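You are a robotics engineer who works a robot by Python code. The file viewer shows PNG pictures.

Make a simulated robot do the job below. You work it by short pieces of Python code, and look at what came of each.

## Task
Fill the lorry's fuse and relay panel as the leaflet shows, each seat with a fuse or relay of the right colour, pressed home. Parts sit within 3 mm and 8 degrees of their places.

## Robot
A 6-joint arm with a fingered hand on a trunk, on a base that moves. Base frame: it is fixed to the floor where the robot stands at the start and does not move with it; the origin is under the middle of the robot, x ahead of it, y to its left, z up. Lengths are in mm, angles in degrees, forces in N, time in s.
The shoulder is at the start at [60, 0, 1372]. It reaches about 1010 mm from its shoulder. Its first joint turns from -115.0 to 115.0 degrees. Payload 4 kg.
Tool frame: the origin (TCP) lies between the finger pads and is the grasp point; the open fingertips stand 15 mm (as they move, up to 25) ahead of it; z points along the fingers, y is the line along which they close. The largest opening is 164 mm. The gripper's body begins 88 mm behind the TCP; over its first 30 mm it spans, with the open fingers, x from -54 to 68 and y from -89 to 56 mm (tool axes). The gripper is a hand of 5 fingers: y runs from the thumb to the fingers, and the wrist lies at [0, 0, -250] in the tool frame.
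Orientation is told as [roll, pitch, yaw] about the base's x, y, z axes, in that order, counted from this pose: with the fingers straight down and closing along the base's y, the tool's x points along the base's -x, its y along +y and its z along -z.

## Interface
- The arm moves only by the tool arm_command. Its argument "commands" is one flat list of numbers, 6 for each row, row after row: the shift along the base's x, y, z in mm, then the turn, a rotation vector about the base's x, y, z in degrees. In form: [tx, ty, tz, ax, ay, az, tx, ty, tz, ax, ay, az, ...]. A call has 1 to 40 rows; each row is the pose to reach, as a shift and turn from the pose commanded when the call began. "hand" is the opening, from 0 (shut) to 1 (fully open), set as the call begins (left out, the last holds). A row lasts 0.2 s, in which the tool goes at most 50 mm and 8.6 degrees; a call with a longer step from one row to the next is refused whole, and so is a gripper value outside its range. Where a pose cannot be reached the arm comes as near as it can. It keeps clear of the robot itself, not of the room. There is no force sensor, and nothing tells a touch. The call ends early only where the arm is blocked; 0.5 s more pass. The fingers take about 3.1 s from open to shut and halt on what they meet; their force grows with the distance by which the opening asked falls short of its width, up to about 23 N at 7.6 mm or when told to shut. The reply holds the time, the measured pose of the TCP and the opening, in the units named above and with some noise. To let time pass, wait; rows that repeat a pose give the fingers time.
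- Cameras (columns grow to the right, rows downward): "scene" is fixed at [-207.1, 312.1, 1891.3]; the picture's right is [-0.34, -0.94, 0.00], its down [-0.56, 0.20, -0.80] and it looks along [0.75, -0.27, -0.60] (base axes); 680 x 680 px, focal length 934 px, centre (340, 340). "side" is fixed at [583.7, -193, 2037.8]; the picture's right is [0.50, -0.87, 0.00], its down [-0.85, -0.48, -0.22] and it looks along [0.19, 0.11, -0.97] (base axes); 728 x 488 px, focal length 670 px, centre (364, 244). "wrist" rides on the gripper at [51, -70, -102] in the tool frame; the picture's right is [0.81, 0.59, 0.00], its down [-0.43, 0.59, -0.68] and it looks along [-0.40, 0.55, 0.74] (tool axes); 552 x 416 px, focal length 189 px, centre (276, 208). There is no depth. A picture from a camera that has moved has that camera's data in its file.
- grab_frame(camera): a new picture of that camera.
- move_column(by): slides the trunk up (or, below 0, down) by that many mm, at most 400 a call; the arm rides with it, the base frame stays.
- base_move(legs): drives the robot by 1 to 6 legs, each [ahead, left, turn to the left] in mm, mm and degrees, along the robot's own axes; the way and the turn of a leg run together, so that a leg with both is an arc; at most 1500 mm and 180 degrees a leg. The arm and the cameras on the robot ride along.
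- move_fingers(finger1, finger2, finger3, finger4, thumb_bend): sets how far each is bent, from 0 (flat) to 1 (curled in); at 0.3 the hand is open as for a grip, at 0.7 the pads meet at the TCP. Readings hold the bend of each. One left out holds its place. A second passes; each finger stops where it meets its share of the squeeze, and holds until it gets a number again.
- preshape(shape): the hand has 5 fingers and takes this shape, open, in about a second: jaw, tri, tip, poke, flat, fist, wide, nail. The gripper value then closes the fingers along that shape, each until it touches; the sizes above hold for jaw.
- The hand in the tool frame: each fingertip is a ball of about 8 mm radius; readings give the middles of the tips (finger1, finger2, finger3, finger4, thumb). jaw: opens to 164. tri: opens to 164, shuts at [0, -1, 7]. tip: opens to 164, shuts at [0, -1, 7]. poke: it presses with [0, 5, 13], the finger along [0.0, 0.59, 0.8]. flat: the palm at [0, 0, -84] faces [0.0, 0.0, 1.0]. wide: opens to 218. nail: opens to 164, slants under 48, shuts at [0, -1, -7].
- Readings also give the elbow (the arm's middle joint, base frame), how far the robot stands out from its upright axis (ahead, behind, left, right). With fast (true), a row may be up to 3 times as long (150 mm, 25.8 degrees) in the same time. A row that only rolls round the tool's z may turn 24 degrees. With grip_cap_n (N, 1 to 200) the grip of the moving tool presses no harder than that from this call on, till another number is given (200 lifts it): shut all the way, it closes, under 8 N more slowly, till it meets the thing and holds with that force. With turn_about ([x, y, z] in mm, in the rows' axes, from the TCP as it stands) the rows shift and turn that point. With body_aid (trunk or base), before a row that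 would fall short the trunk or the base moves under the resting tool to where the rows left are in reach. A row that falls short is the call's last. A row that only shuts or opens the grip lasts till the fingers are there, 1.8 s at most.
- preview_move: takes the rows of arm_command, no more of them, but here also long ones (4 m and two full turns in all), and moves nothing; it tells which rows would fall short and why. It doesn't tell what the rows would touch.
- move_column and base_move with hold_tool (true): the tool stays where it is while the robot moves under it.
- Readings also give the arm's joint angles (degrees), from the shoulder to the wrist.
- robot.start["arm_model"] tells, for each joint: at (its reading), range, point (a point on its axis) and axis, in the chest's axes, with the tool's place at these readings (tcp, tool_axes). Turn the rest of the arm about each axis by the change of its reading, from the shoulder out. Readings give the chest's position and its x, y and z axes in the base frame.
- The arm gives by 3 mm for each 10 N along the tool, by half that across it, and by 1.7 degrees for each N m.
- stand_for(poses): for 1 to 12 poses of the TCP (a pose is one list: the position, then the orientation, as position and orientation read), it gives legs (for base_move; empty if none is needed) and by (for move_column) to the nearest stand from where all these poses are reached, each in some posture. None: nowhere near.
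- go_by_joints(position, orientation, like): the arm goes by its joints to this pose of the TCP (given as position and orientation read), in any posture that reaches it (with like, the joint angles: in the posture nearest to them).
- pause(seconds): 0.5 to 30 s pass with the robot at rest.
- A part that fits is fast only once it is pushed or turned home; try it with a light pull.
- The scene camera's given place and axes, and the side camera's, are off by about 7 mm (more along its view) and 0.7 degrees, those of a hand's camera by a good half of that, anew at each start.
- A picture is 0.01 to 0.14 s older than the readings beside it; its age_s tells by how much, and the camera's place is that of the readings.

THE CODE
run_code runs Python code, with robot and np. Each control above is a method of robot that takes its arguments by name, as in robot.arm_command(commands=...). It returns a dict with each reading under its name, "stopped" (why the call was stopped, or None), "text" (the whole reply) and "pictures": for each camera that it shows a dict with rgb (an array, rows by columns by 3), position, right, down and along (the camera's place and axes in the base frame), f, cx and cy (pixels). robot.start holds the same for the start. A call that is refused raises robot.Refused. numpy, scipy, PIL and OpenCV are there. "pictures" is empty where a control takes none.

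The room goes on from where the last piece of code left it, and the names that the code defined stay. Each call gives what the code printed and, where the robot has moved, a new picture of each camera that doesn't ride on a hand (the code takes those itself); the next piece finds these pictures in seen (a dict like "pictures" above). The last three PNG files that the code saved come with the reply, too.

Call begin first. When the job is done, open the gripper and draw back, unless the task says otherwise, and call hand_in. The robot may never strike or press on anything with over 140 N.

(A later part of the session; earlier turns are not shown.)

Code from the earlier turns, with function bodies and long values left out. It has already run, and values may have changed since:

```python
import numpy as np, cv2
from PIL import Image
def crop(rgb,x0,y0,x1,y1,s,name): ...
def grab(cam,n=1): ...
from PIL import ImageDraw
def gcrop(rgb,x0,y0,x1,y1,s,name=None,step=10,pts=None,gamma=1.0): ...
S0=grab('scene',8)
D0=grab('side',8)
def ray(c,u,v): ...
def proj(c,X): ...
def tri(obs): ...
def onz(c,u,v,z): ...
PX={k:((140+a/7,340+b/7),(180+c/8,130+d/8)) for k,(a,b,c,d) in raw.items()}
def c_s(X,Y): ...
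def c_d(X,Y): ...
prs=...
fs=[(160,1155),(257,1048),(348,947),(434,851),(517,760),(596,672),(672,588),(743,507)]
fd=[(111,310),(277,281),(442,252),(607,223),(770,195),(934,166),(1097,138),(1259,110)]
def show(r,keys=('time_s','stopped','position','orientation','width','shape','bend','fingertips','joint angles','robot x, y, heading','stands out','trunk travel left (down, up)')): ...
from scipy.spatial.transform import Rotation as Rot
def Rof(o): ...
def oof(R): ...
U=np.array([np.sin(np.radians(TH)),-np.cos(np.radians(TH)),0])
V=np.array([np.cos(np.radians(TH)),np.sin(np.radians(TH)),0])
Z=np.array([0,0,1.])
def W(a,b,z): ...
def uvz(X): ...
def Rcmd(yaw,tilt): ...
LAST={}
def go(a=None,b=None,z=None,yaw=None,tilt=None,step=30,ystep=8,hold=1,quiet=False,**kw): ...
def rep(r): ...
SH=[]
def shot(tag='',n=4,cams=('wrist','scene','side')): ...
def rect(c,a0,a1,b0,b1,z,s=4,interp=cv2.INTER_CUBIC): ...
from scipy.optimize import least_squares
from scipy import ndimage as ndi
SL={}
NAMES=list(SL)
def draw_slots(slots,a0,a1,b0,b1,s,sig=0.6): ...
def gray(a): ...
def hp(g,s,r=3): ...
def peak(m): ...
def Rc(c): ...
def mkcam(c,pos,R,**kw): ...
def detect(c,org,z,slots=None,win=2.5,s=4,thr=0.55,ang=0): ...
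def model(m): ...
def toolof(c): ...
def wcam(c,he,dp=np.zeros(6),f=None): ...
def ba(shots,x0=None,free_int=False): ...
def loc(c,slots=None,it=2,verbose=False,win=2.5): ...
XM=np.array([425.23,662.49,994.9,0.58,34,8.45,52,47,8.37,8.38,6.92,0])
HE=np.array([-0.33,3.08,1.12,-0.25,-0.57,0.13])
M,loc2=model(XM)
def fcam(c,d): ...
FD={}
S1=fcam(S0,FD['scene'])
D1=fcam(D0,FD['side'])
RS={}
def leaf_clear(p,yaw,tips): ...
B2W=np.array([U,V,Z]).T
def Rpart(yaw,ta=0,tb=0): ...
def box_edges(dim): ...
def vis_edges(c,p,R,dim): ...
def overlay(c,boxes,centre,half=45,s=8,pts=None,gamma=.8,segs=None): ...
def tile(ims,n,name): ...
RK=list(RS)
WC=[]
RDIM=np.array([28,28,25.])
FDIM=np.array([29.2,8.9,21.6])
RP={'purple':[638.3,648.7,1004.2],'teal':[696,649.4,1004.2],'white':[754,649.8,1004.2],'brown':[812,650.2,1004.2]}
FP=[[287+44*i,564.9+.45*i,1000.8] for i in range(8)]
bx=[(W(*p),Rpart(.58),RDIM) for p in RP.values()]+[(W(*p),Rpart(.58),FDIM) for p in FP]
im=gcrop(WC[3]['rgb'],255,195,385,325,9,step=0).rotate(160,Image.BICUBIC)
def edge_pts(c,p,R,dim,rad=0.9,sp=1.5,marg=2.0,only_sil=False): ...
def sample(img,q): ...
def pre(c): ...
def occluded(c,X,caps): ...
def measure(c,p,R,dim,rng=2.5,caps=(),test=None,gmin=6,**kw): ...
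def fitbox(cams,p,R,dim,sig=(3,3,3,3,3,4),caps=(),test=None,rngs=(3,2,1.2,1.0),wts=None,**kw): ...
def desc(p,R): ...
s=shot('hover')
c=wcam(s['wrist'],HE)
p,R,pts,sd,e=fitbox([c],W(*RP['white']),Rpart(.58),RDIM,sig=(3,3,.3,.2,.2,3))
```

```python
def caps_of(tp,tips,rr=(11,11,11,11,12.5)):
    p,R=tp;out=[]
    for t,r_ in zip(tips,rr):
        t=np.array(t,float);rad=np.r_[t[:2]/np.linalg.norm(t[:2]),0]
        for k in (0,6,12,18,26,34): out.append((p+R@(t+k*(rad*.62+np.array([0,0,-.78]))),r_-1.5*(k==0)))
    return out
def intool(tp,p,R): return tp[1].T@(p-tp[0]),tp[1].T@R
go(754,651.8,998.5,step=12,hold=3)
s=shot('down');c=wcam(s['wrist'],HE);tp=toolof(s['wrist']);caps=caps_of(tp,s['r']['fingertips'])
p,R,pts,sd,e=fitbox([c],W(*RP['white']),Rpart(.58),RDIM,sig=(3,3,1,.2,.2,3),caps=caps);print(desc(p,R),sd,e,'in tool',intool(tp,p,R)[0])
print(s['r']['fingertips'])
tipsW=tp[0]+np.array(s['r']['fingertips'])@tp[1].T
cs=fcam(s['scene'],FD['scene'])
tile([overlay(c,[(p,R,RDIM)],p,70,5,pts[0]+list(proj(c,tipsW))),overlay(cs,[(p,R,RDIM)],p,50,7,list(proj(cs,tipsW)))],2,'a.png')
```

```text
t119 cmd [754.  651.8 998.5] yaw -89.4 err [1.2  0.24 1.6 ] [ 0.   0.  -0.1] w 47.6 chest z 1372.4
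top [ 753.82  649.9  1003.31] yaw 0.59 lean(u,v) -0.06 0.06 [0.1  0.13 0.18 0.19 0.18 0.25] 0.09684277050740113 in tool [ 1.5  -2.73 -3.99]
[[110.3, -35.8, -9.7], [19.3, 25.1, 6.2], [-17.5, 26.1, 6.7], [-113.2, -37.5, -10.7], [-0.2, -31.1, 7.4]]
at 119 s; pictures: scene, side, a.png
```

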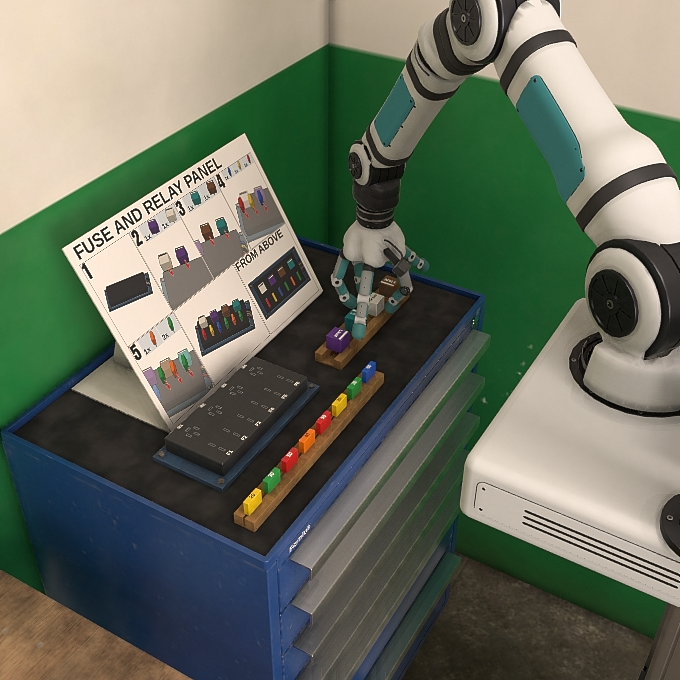

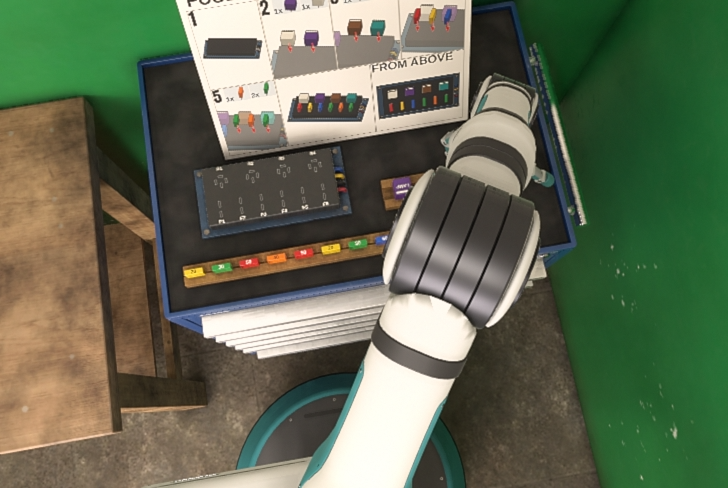

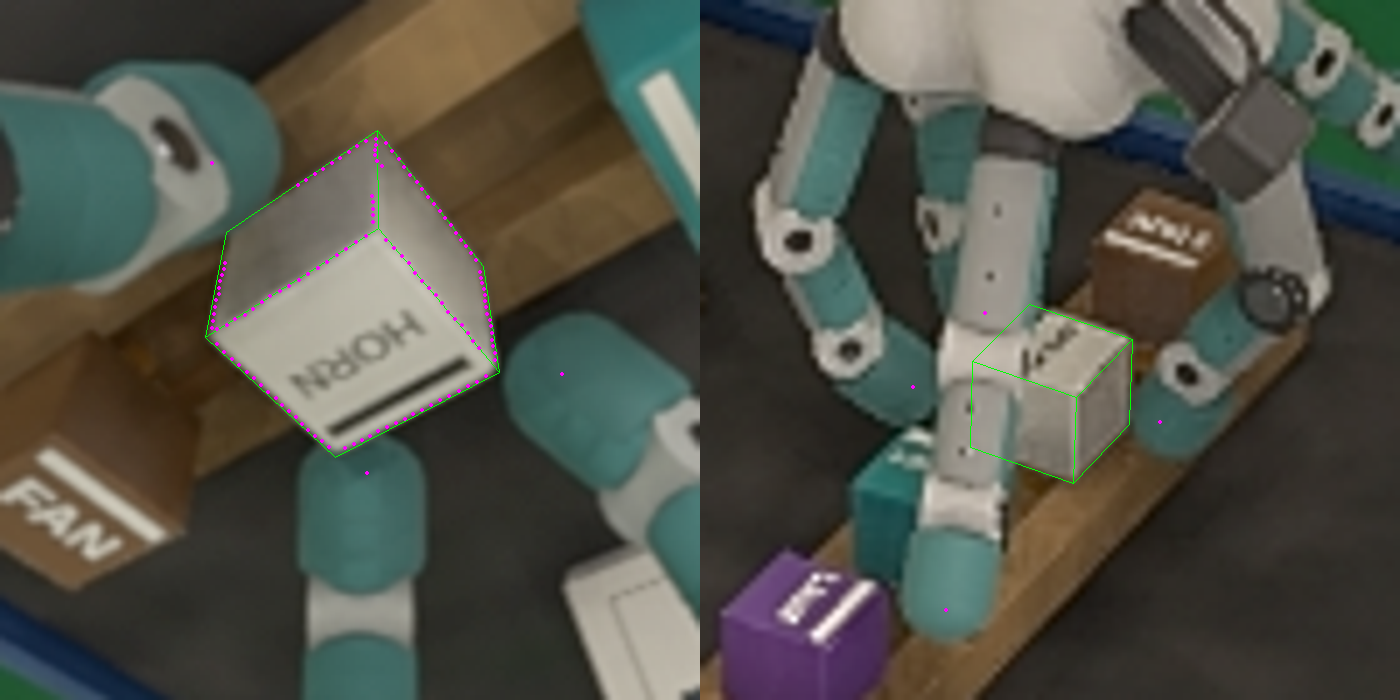

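```python
def inhand(dim,tag='',scene=False,useloc=False,prior=None,sig=(2,2,2,3,3,3),n=3,test=None,half=60,rngs=(3,2,1.2,1.0)):
    s=shot(tag,n,cams=('wrist','scene'));tp=None;det={}
    if useloc: c,tp,det=loc(s['wrist'],slots=useloc if isinstance(useloc,list) else None)
    if tp is None: c=wcam(s['wrist'],HE);tp=toolof(s['wrist'])
    caps=caps_of(tp,s['r']['fingertips']);cs=fcam(s['scene'],FD['scene'])
    pt,Rt=prior or IH['pose']
    p,R,pts,sd,e=fitbox([c,cs] if scene else [c],tp[0]+tp[1]@pt,tp[1]@Rt,dim,sig=sig,caps=caps,test=test,rngs=rngs)
    IH['pose']=intool(tp,p,R);IH.update(c=c,cs=cs,p=p,R=R,tp=tp,det=det,pts=pts)
    Q=IH['pose'][1];print(tag,desc(p,R),'| tool',IH['pose'][0],'up',Q[:,2]*57.3,'| sd',sd[:3],'e %.2f'%e,'slots',len(det))
    return [overlay(c,[(p,R,dim)],p-8*Z,half,int(360/half),pts[0]+[v[0] for v in det.values()]),overlay(cs,[(p,R,dim)],p-10*Z,36,10,pts[1] if scene else None)]
IH={'pose':intool(tp,p,R)}
go(752.8,hold=2)
i1=inhand(RDIM,'open')
r=go(hand=0,hold=6);print(r['fingertips'])
i2=inhand(RDIM,'shut')
tile(i1+i2,2,'a.png')
```

```text
t119 cmd [752.8 651.8 998.5] yaw -89.4 err [0.97 1.02 2.  ] [-0.1 -0.  -0.1] w 47.6 chest z 1372.4
open top [ 753.75  650.15 1004.07] yaw -0.35 lean(u,v) -0.42 0.56 | tool [ 0.33 -2.59 -4.16] up [  0.45   0.52 -57.3 ] | sd [0.12 0.13 0.19] e 0.11 slots 0
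t122 cmd [752.8 651.8 998.5] yaw -89.4 err [1.05 0.96 1.9 ] [-0.1 -0.  -0.1] w 29.1 chest z 1372.4
[[99.6, -32.4, -0.3], [11.1, 17.8, 5.8], [-11.7, 17.8, 4.7], [-100.4, -32.9, -1.6], [-0.3, -21.2, 6.0]]
shut top [ 753.62  648.72 1005.43] yaw -0.25 lean(u,v) -1.94 3.24 | tool [ 0.68 -3.97 -5.62] up [  1.95   3.21 -57.18] | sd [0.16 0.29 0.28] e 0.12 slots 0
at 122 s; pictures: scene, side, a.png
```

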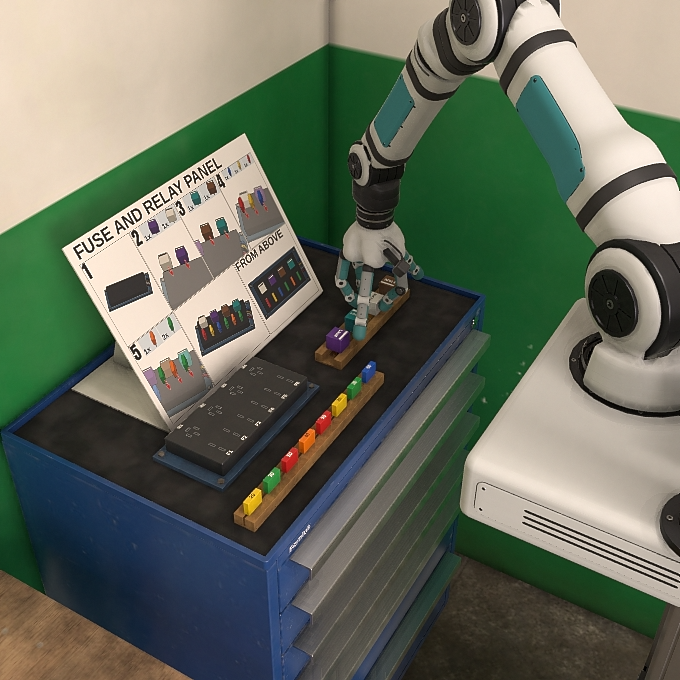

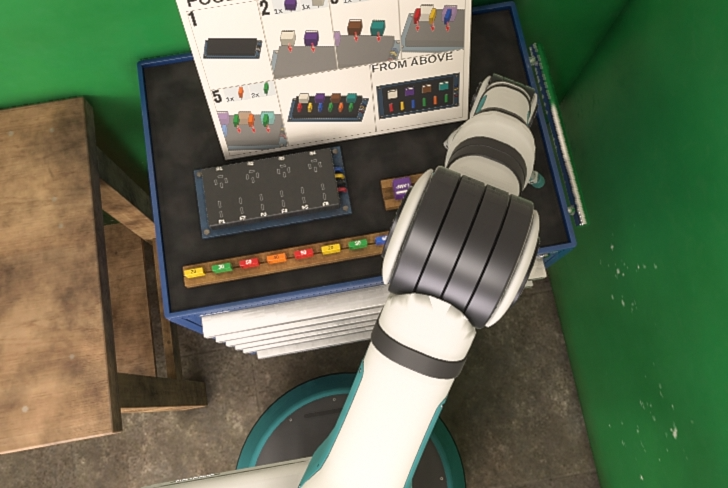

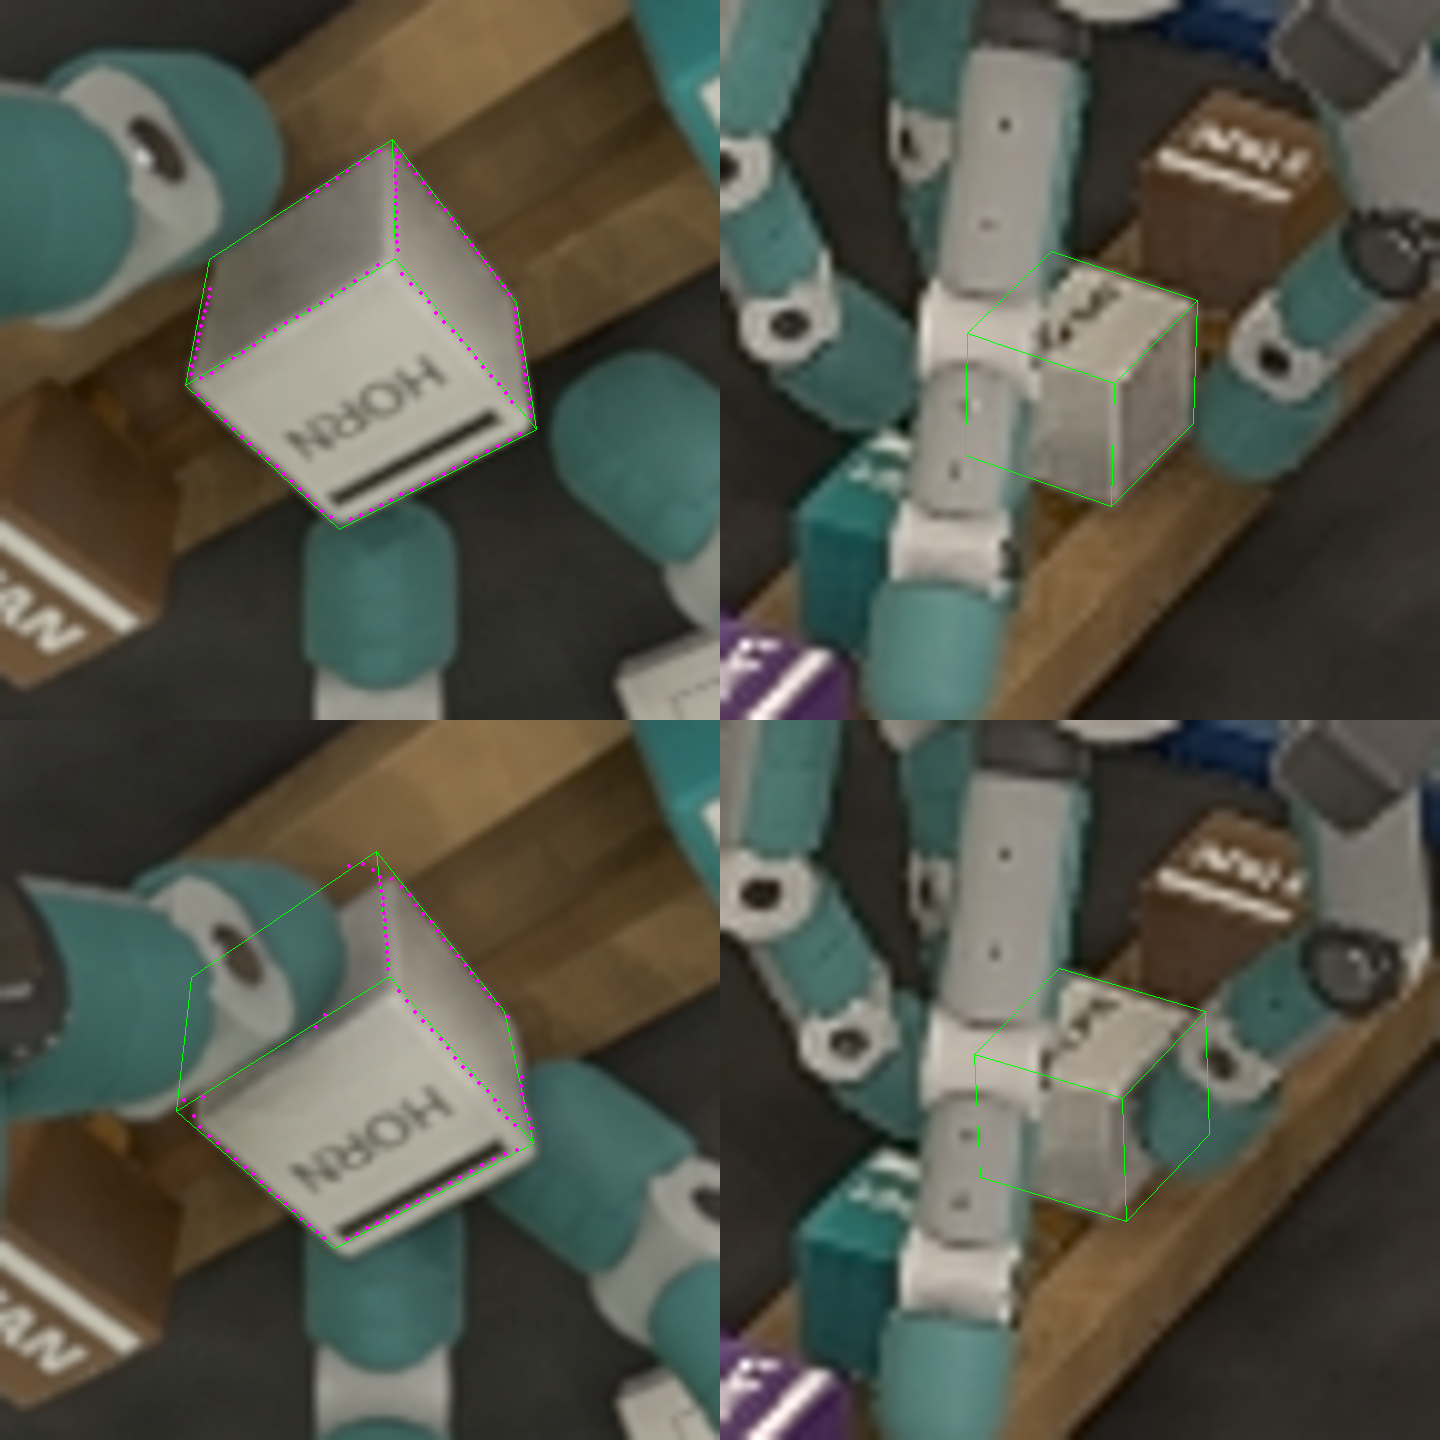

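```python
TPL={}
def face_img(c,p,R,hx,hy,s=3):
    xs=(np.arange(int(2*hx*s))+.5)/s-hx;ys=hy-(np.arange(int(2*hy*s))+.5)/s
    A,B=np.meshgrid(xs,ys);X=p+A[...,None]*R[:,0]+B[...,None]*R[:,1]
    q=proj(c,X.reshape(-1,3)).reshape(A.shape+(2,))-.5
    return cv2.remap(c['rgb'],q[...,0].astype(np.float32),q[...,1].astype(np.float32),cv2.INTER_CUBIC)
def make_tpl(c,p,R,dim):
    hx,hy=(12,12) if dim[1]>20 else (9,3)
    return dict(hx=hx,hy=hy,im=gray(face_img(c,p,R,hx,hy)))
def tpl_shift(c,p,R,T,win=5):
    best=None
    for a in (-8,-4,0,4,8):
        R2=R@Rot.from_euler('z',a,degrees=True).as_matrix()
        x,y,m=peak(cv2.matchTemplate(gray(face_img(c,p,R2,T['hx']+win,T['hy']+win)),T['im'],cv2.TM_CCOEFF_NORMED))
        if best is None or m>best[0]: best=(m,p+R2[:,0]*(x/3-win)+R2[:,1]*(win-y/3),R2)
    return best
def fitbox(cams,p,R,dim,sig=(3,3,3,3,3,4),caps=(),test=None,rngs=(3,2,1.2,1.0),wts=None,tpl=None,**kw):
    if tpl is not None:
        m,p2,R2=tpl_shift(cams[0],p,R,tpl)
        if m>.6: p,R=p2,R2;rngs=(1.8,1.4,1.0,1.0)
        else: print('template weak',m);tpl=None
    if tpl is not None:
        hx,hy=tpl['hx'],tpl['hy'];xs=(np.arange(int(2*hx*3))+.5)/3-hx;ys=hy-(np.arange(int(2*hy*3))+.5)/3
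        A,B=np.meshgrid(xs[1::2],ys[1::2]);TX=np.stack([A.ravel(),B.ravel(),0*A.ravel()],1);TV=tpl['im'][1::2,1::2].ravel()
        ok=~occluded(cams[0],p+TX@R.T+R[:,2]*3,[(S,r_-3) for S,r_ in caps]);TX,TV=TX[ok],TV[ok]
        G=pre(cams[0]).mean(2);Bm=np.c_[TV,np.ones(len(TV)),TX[:,:2]];Pj=np.linalg.pinv(Bm)
    p0,Rr=p.copy(),R.copy();d=np.zeros(6)
    pose=lambda d:(p0+B2W@d[:3],Rot.from_rotvec(B2W@d[3:],degrees=True).as_matrix()@Rr)
    for rng in rngs:
        ms=[measure(c,*pose(d),dim,rng if c['f']<300 else min(rng,1.5),caps,test,**kw) for c in cams]
        dat=[(c,*[np.array([m[j] for m in mm]) for j in range(4)],(wts or [1]*9)[i]) for i,(c,mm) in enumerate(zip(cams,ms)) if mm]
        def f(d):
            p,R=pose(d);out=[((proj(c,p+X@R.T)-q)*n).sum(1)*w*ww/.3 for c,X,q,n,w,ww in dat]+[d/np.array(sig)]
            if tpl is not None:
                q=proj(cams[0],p+TX@R.T);val=ndi.map_coordinates(G,[q[:,1]-.5,q[:,0]-.5],order=3,prefilter=False);co=Pj@val
                out.append((val-Bm@co)/(abs(co[0])*TV.std())/1.2)
            return np.concatenate(out)
        o=least_squares(f,d,loss='cauchy' if rng<2.5 else 'soft_l1',diff_step=None);d=o.x
    sd=np.sqrt(np.diag(np.linalg.inv(o.jac.T@o.jac)));ne=sum(len(m) for m in ms)
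    return (*pose(d),[[m[1] for m in mm] for mm in ms],sd,np.median(abs(o.fun[:ne]))*.3)
def inhand(dim,tag='',scene=False,useloc=False,prior=None,sig=(2,2,2,3,3,3),n=3,test=None,half=60,rngs=(3,2,1.2,1.0),s=None,world=None):
    s=s or shot(tag,n,cams=('wrist','scene'));tp=None;det={}
    if useloc: c,tp,det=loc(s['wrist'],slots=useloc if isinstance(useloc,list) else None)
    if tp is None: c=wcam(s['wrist'],HE);tp=toolof(s['wrist'])
    caps=caps_of(tp,s['r']['fingertips']);cs=fcam(s['scene'],FD['scene'])
    pt,Rt=prior or (intool(tp,*world) if world else IH['pose'])
    p,R,pts,sd,e=fitbox([c,cs] if scene else [c],tp[0]+tp[1]@pt,tp[1]@Rt,dim,sig=sig,caps=caps,test=test,rngs=rngs,tpl=IH.get('tpl'))
    IH['pose']=intool(tp,p,R);IH.update(c=c,cs=cs,p=p,R=R,tp=tp,det=det,pts=pts)
    Q=IH['pose'][1];print(tag,desc(p,R),'| tool',IH['pose'][0],'up',Q[:2,2]*57.3,'| sd',sd[:5],'e %.2f'%e,'slots',len(det))
    return [overlay(c,[(p,R,dim)],p-8*Z,half,int(360/half),pts[0]+[v[0] for v in det.values()]),overlay(cs,[(p,R,dim)],p-10*Z,36,10,pts[1] if scene else None)]
i1=inhand(RDIM,'open',s=SH[-2],world=(W(753.75,650.15,1004.1),Rpart(0)),sig=(2,2,1,.1,.1,2),rngs=(1.5,1,1))
IH['tpl']=make_tpl(IH['c'],IH['p'],IH['R'],RDIM)
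i2=inhand(RDIM,'shut',s=SH[-1])
go(z=1018,step=5,hold=0);r=go(z=1050,step=12,hold=3);print(r['fingertips'])
i3=inhand(RDIM,'lifted')
tile(i2+i3,2,'a.png')
```

```text
open top [ 753.87  650.13 1003.96] yaw -0.01 lean(u,v) -0.06 0.05 | tool [ 0.21 -2.61 -4.05] up [ 0.09 -0.  ] | sd [0.1  0.13 0.19 0.13 0.15] e 0.13 slots 0
shut top [ 753.9   651.16 1005.07] yaw 0.22 lean(u,v) -1.48 0.64 | tool [ 0.38 -1.53 -5.26] up [1.52 0.6 ] | sd [0.12 0.15 0.2  0.36 0.21] e 0.12 slots 0
t123 cmd [ 752.8  651.8 1018. ] yaw -89.4 err [1.22 0.69 0.4 ] [-0.1 -0.  -0.1] w 28.8 chest z 1372.4
t124 cmd [ 752.8  651.8 1050. ] yaw -89.4 err [ 1.74 -0.25  1.1 ] [-0.1 -0.  -0.1] w 28.8 chest z 1372.4
[[89.6, -29.3, 4.5], [12.7, 17.1, 5.8], [-11.7, 17.8, 4.7], [-99.6, -31.4, -0.5], [-0.3, -21.2, 6.0]]
lifted top [ 753.54  649.66 1056.24] yaw 1.32 lean(u,v) -1.03 0.24 | tool [ 0.52 -2.26 -5.58] up [1.06 0.24] | sd [0.15 0.18 0.26 0.4  0.24] e 0.15 slots 0
at 124 s; pictures: scene, side, a.png
```

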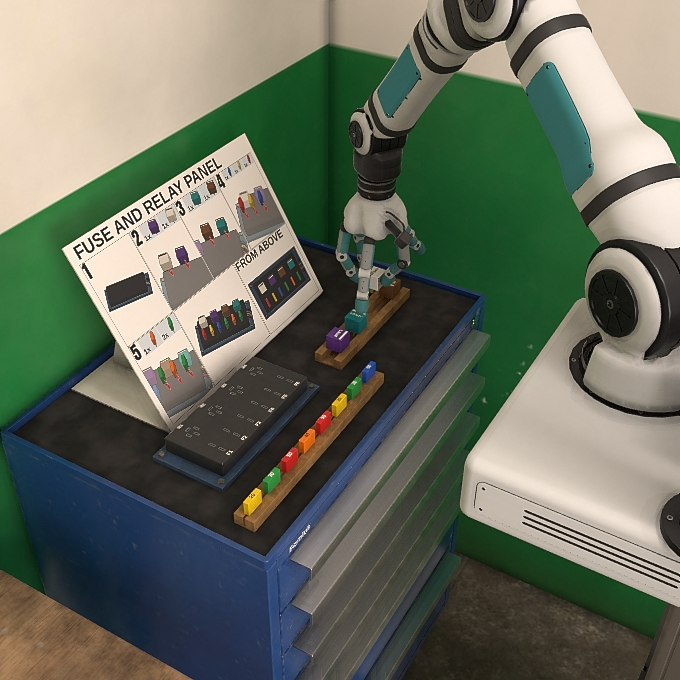

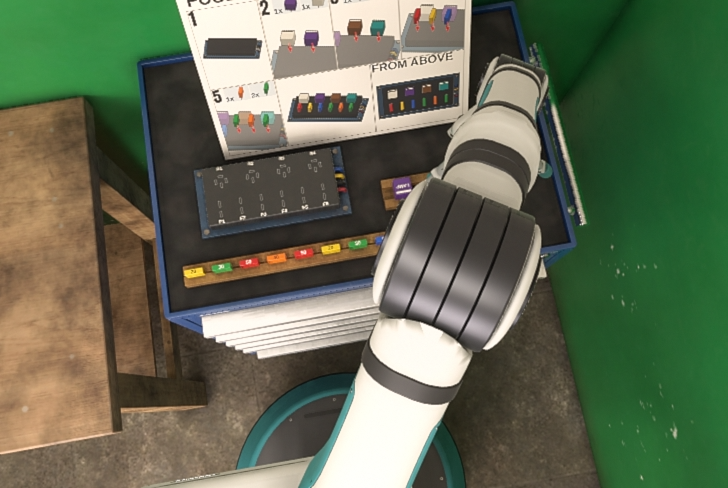

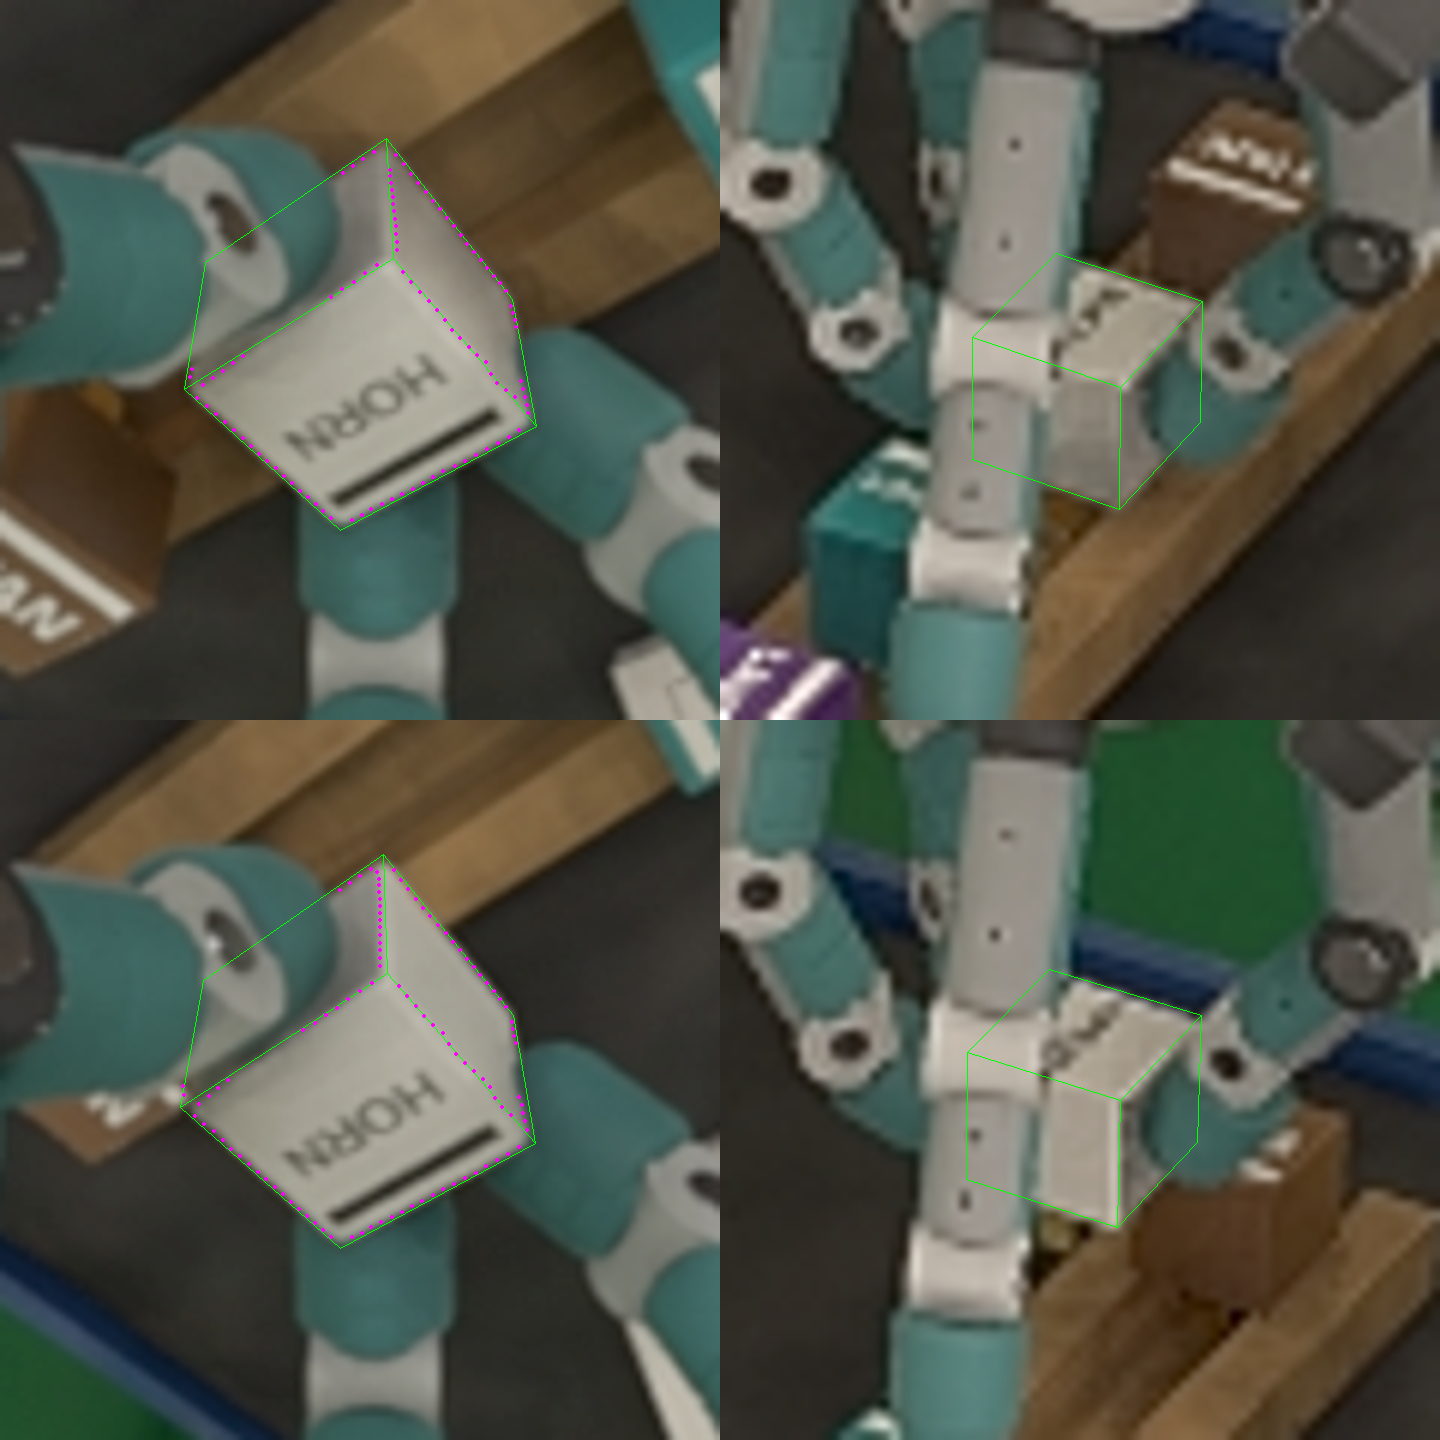

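```python
print(LAST['r']['bend'])
for i in range(3):
    r=robot.pause(seconds=1);print(r['bend'],r['width'],r['fingertips'])
LAST['r']=r
i3=inhand(RDIM,'lifted')
Image.fromarray(SH[-1]['wrist']['rgb']).resize((1104,832),Image.BICUBIC).save('a.png')
```

```text
[0.27, 0.64, 0.64, 0.17, 0.63]
[0.27, 0.64, 0.64, 0.17, 0.63] 28.8 [[89.6, -29.3, 4.5], [12.7, 17.1, 5.8], [-11.7, 17.8, 4.7], [-99.6, -31.4, -0.5], [-0.3, -21.2, 6.0]]
[0.27, 0.64, 0.64, 0.17, 0.63] 28.8 [[89.6, -29.3, 4.5], [12.7, 17.1, 5.8], [-11.5, 17.4, 5.4], [-99.6, -31.4, -0.5], [0.1, -21.3, 5.9]]
[0.27, 0.64, 0.64, 0.17, 0.63] 28.8 [[89.6, -29.3, 4.5], [12.7, 17.1, 5.8], [-12.9, 17.1, 5.0], [-99.6, -31.4, -0.5], [0.1, -21.3, 5.9]]
lifted top [ 753.58  649.49 1056.12] yaw 1.35 lean(u,v) -0.84 0.12 | tool [ 0.48 -2.44 -5.45] up [0.88 0.13] | sd [0.13 0.17 0.22 0.36 0.23] e 0.14 slots 0
at 127 s; pictures: scene, side, a.png
```

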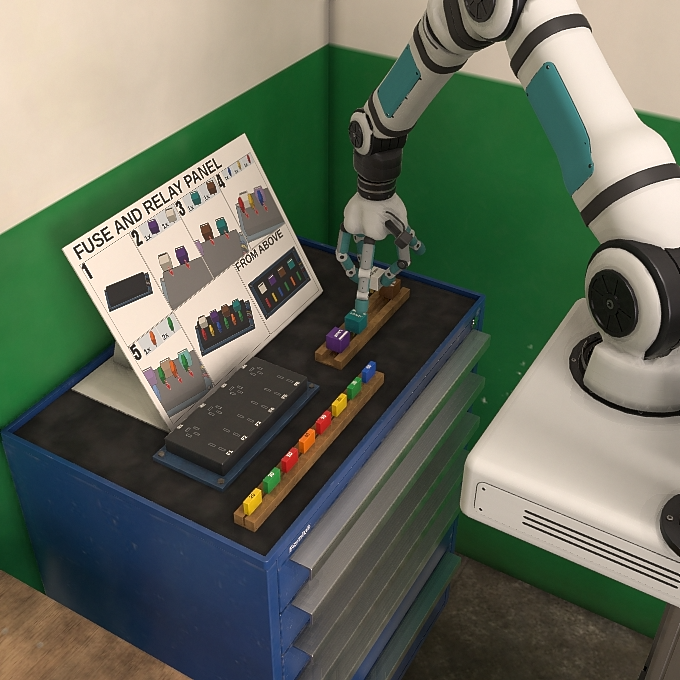

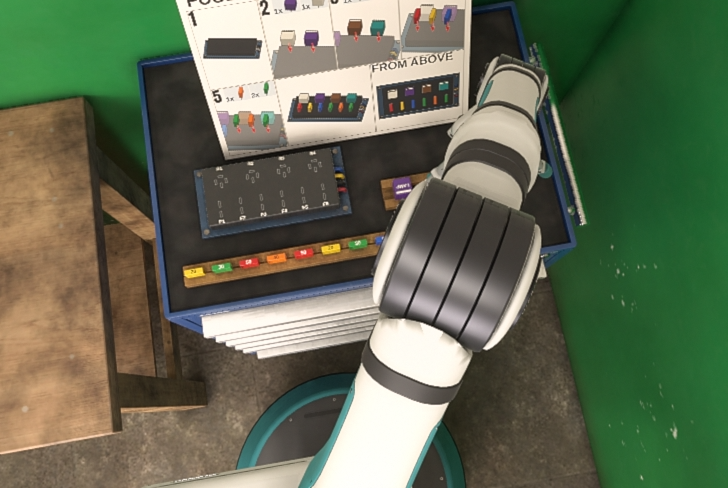

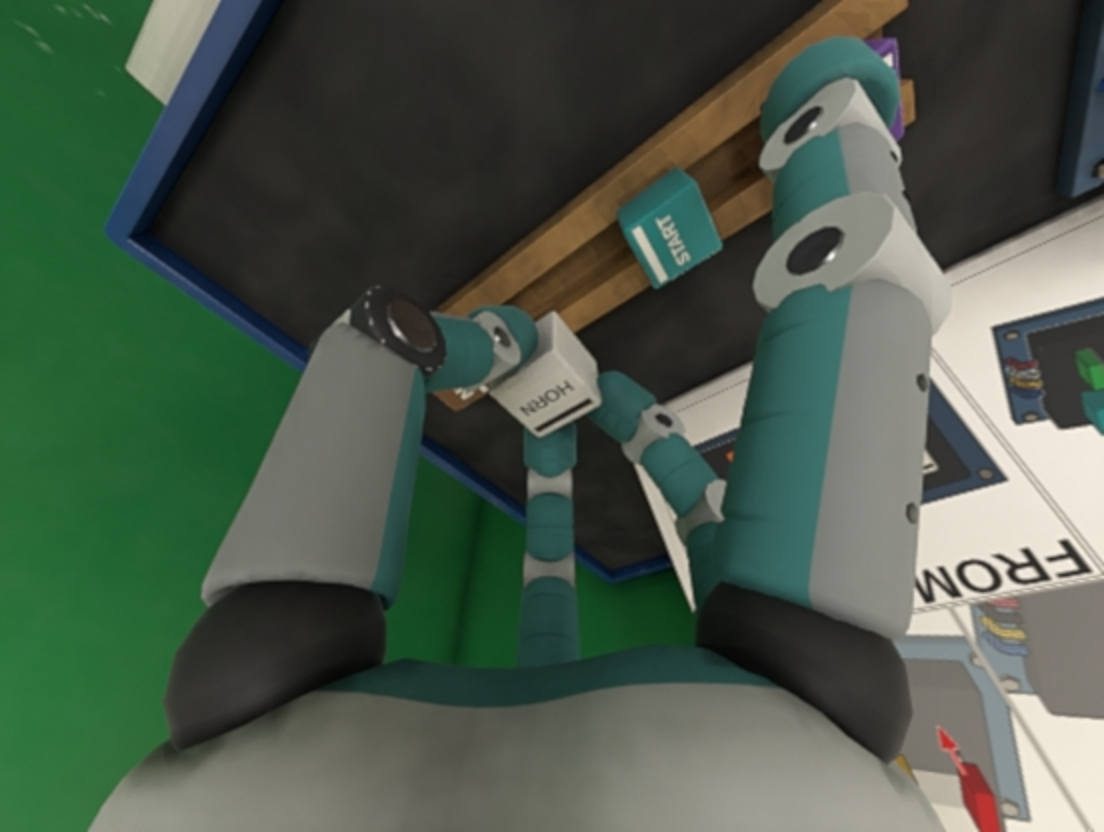

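```python
go(z=1014,step=12,hold=2)
r=robot.move_fingers(finger1=0,finger4=0);LAST['r']=r;print(r['bend'],r['width'],r['fingertips'],r['shape'])
i1=inhand(RDIM,'after')
r=go(z=1060,step=12,hold=3);print(r['bend'],r['width'],r['fingertips'])
i2=inhand(RDIM,'lifted')
tile(i1+i2,2,'a.png')
```

```text
t128 cmd [ 752.8  651.8 1014. ] yaw -89.4 err [ 1.22 -2.93  1.1 ] [ 0.   0.  -0.1] w 28.8 chest z 1372.4
[0.09, 0.64, 0.64, 0.1, 0.63] 96.0 [[108.6, -34.9, -8.3], [12.0, 16.2, 6.2], [-12.9, 17.1, 5.0], [-107.5, -34.7, -5.9], [0.1, -21.3, 5.9]] fingers
after top [ 752.89  645.87 1019.06] yaw 1.31 lean(u,v) -0.92 -0.37 | tool [ 0.38 -2.53 -5.21] up [ 1.04 -0.4 ] | sd [0.12 0.15 0.2  0.35 0.22] e 0.11 slots 0
t131 cmd [ 752.8  651.8 1060. ] yaw -89.4 err [ 0.81 -1.69  1.3 ] [ 0.   0.  -0.1] w 98.9 chest z 1372.4
[0.01, 0.64, 0.64, 0.08, 0.63] 98.9 [[111.9, -36.2, -10.4], [12.0, 16.2, 6.2], [-12.9, 17.1, 5.0], [-110.7, -36.2, -8.0], [0.1, -21.3, 5.9]]
lifted top [ 753.81  649.05 1066.44] yaw 1.55 lean(u,v) -0.93 -0.15 | tool [ 0.57 -2.77 -5.56] up [ 0.95 -0.15] | sd [0.12 0.15 0.2  0.33 0.23] e 0.12 slots 0
at 131 s; pictures: scene, side, a.png
```

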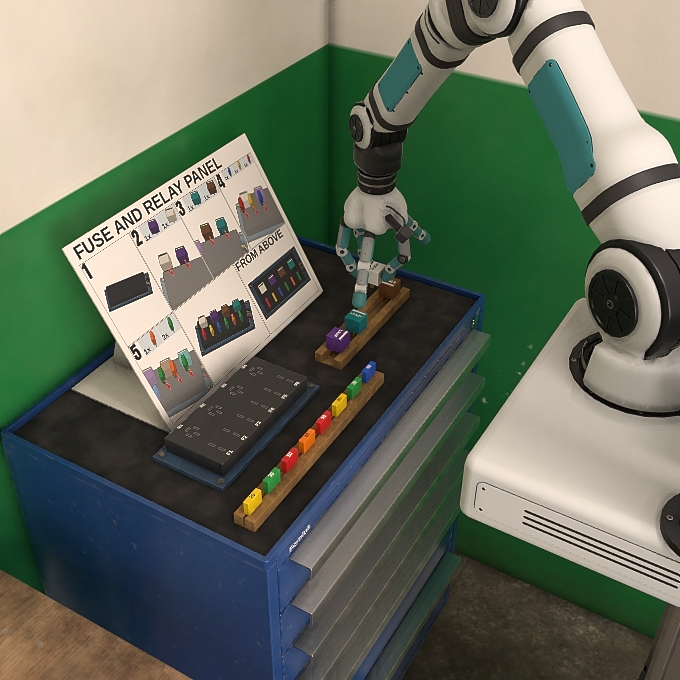

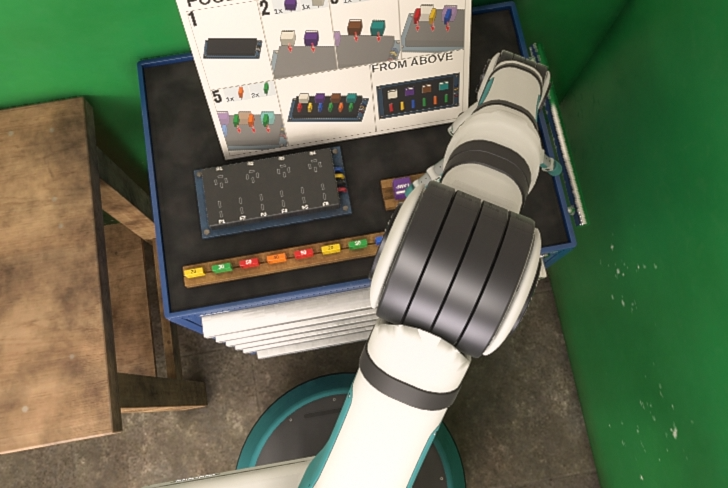

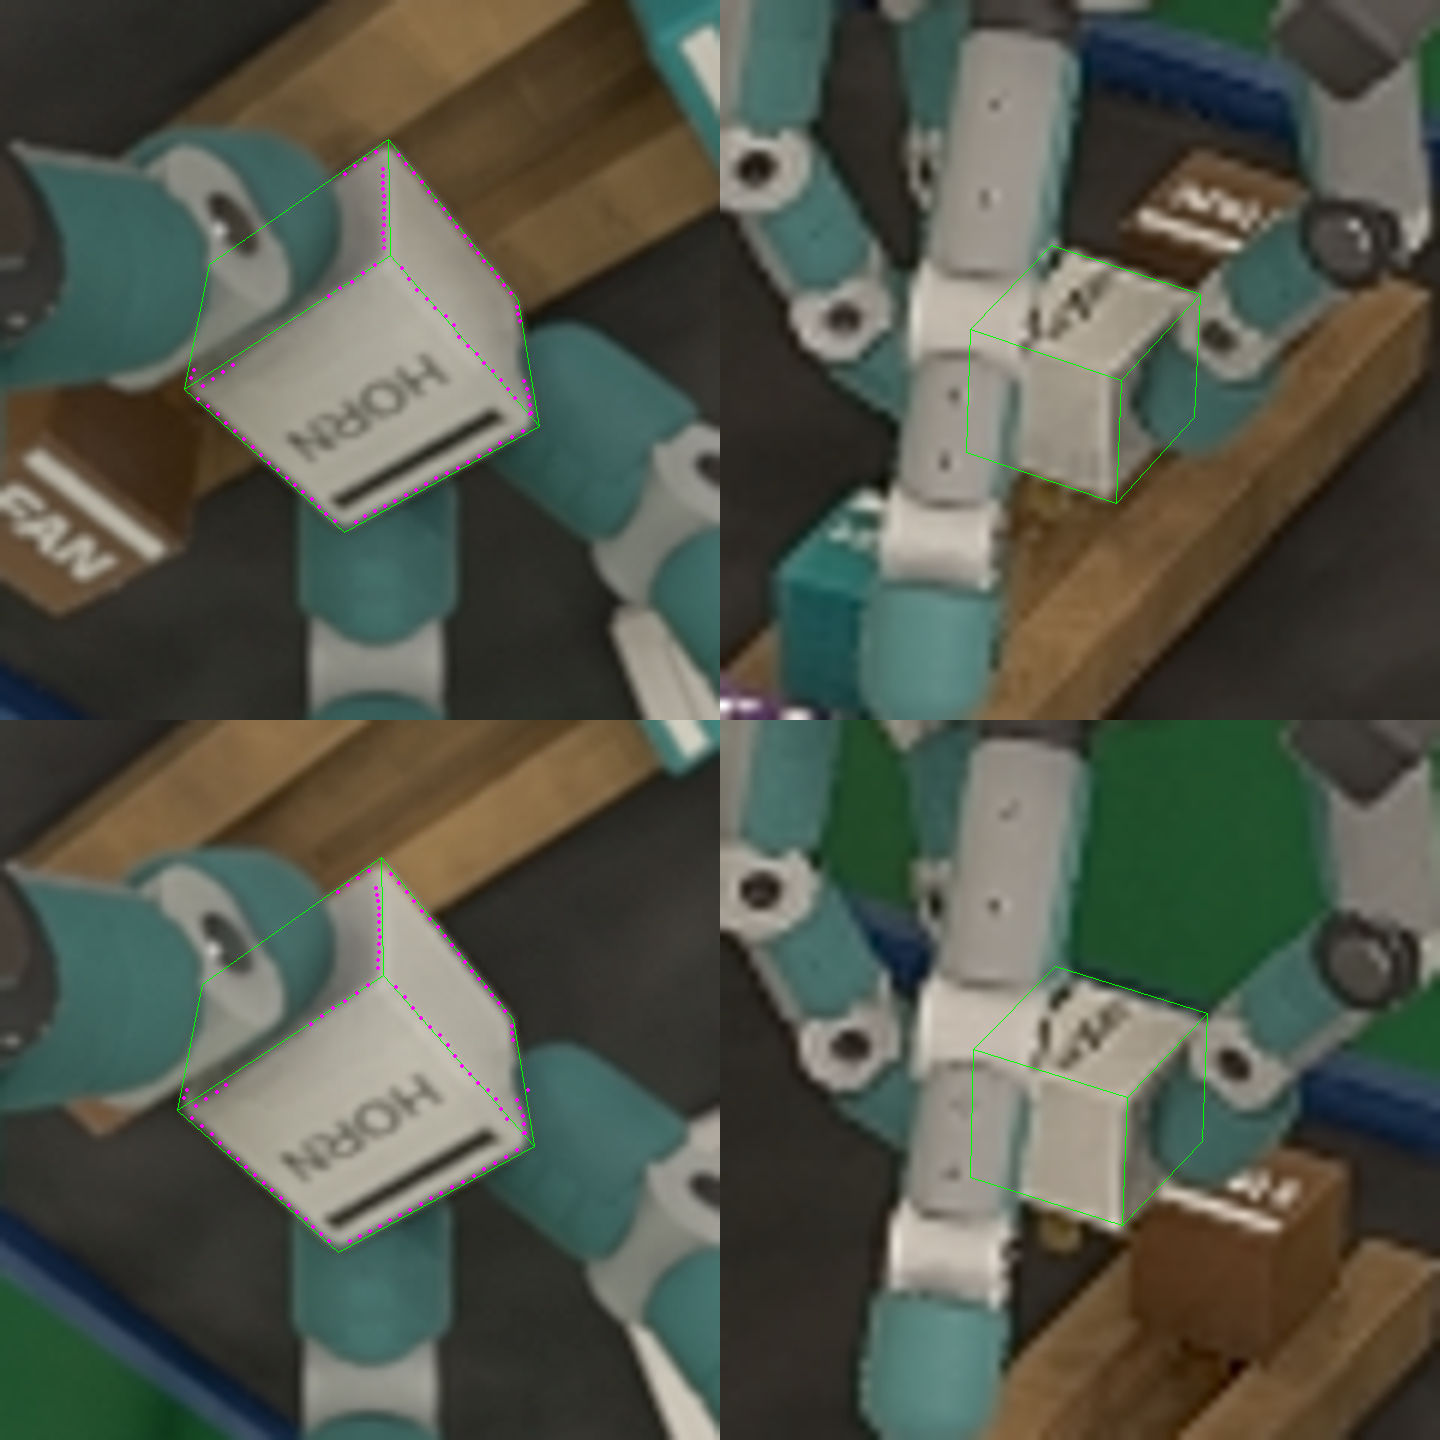

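```python
def pw(a,b,z=0):
    an=np.radians(XM[3]);return W(XM[0]+np.cos(an)*a-np.sin(an)*b,XM[1]+np.sin(an)*a+np.cos(an)*b,XM[2]+z)
SEAT={f'R{i+1}':pw(52*(i-1.5),47) for i in range(4)};SEAT.update({f'F{i+1}':pw(34*(i-2.5),0) for i in range(6)})
for k in SEAT: print(k,uvz(SEAT[k]))
def blades(p,R,kind,L=11):
    segs=[]
    bl=[(0,8.38,1),(-8.37,0,0),(8.37,0,0),(0,-6.92,0)] if kind=='R' else [(-8.45,0,1),(8.45,0,1)]
    h=25 if kind=='R' else 21.6;w=3.15 if kind=='R' else 4.0
    for x,y,al in bl:
        t=np.array([w,0,0]) if al else np.array([0,w,0]);c0=np.array([x,y,-h]);d=np.array([0,0,-L])
        P=[c0-t,c0-t+d,c0+t+d,c0+t]
        segs+=[(p+R@P[i],p+R@P[i+1]) for i in range(3)]
    return segs
ims=[]
for pos in [(430,660,1050,-55),(430,660,1050,-125),(430,660,1050,-90)]:
    go(*pos,step=25,hold=4);print(LAST['r']['bend'])
    inhand(RDIM,'w',useloc=True,n=6);s=SH[-1]
    i=inhand(RDIM,'w+s',useloc=True,scene=True,s=s)
    ims+=[overlay(IH['cs'],[(IH['p'],IH['R'],RDIM)],IH['p']-18*Z,25,10,None,gamma=.55,segs=blades(IH['p'],IH['R'],'R')),overlay(IH['cs'],[],IH['p']-18*Z,25,10,IH['pts'][1],gamma=.55),overlay(IH['c'],[(IH['p'],IH['R'],RDIM)],IH['p']-18*Z,50,5,IH['pts'][0],segs=blades(IH['p'],IH['R'],'R'))]
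tile(ims,3,'a.png')
```

```text
R1 [346.76 708.7  994.9 ]
R2 [398.76 709.22 994.9 ]
R3 [450.75 709.75 994.9 ]
R4 [502.75 710.28 994.9 ]
F1 [340.23 661.63 994.9 ]
F2 [374.23 661.97 994.9 ]
F3 [408.23 662.32 994.9 ]
F4 [442.23 662.66 994.9 ]
F5 [476.23 663.01 994.9 ]
F6 [510.23 663.35 994.9 ]
t135 cmd [ 430.  660. 1050.] yaw -55.0 err [ 0.23 -1.53  1.2 ] [-0.42  0.07  0.  ] w 98.9 chest z 1371.7
[0.01, 0.64, 0.64, 0.08, 0.63]
w top [ 433.38  657.18 1055.39] yaw 35.99 lean(u,v) -0.29 -0.47 | tool [ 0.5  -2.71 -5.47] up [ 0.73 -0.49] | sd [0.06 0.21 0.22 0.33 0.31] e 0.12 slots 11
w+s top [ 433.4   657.67 1054.85] yaw 36.16 lean(u,v) 0.05 -0.45 | tool [ 0.2  -2.32 -4.92] up [ 0.44 -0.67] | sd [0.06 0.13 0.15 0.35 0.36] e 0.24 slots 11
t137 cmd [ 430.  660. 1050.] yaw -125.0 err [ 1.13  0.83 -0.1 ] [ 0.06  0.08 -0.2 ] w 98.9 chest z 1371.7
[0.01, 0.64, 0.64, 0.08, 0.63]
w top [ 428.15  658.67 1055.53] yaw -35.05 lean(u,v) -1.26 0.71 | tool [ 0.77 -2.86 -5.73] up [ 1.53 -0.12] | sd [0.18 0.07 0.2  0.29 0.26] e 0.12 slots 19
w+s top [ 428.13  658.67 1055.53] yaw -35.03 lean(u,v) -1.37 0.74 | tool [ 0.78 -2.87 -5.74] up [ 1.63 -0.16] | sd [0.15 0.07 0.17 0.28 0.24] e 0.13 slots 19
t139 cmd [ 430.  660. 1050.] yaw -90.0 err [ 0.  -0.7  0.9] [-0.1 -0.1 -0.1] w 98.9 chest z 1371.7
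[0.01, 0.64, 0.64, 0.08, 0.63]
w top [ 430.16  657.05 1055.69] yaw 0.11 lean(u,v) -1.69 -0.12 | tool [ 0.88 -2.97 -5.84] up [ 1.51 -0.26] | sd [0.12 0.15 0.2  0.34 0.22] e 0.11 slots 19
w+s top [ 430.3   657.18 1055.46] yaw 0.44 lean(u,v) -1.47 -0.31 | tool [ 0.74 -2.84 -5.61] up [ 1.29 -0.45] | sd [0.11 0.13 0.17 0.33 0.22] e 0.18 slots 19
at 139 s; pictures: scene, side, a.png
```

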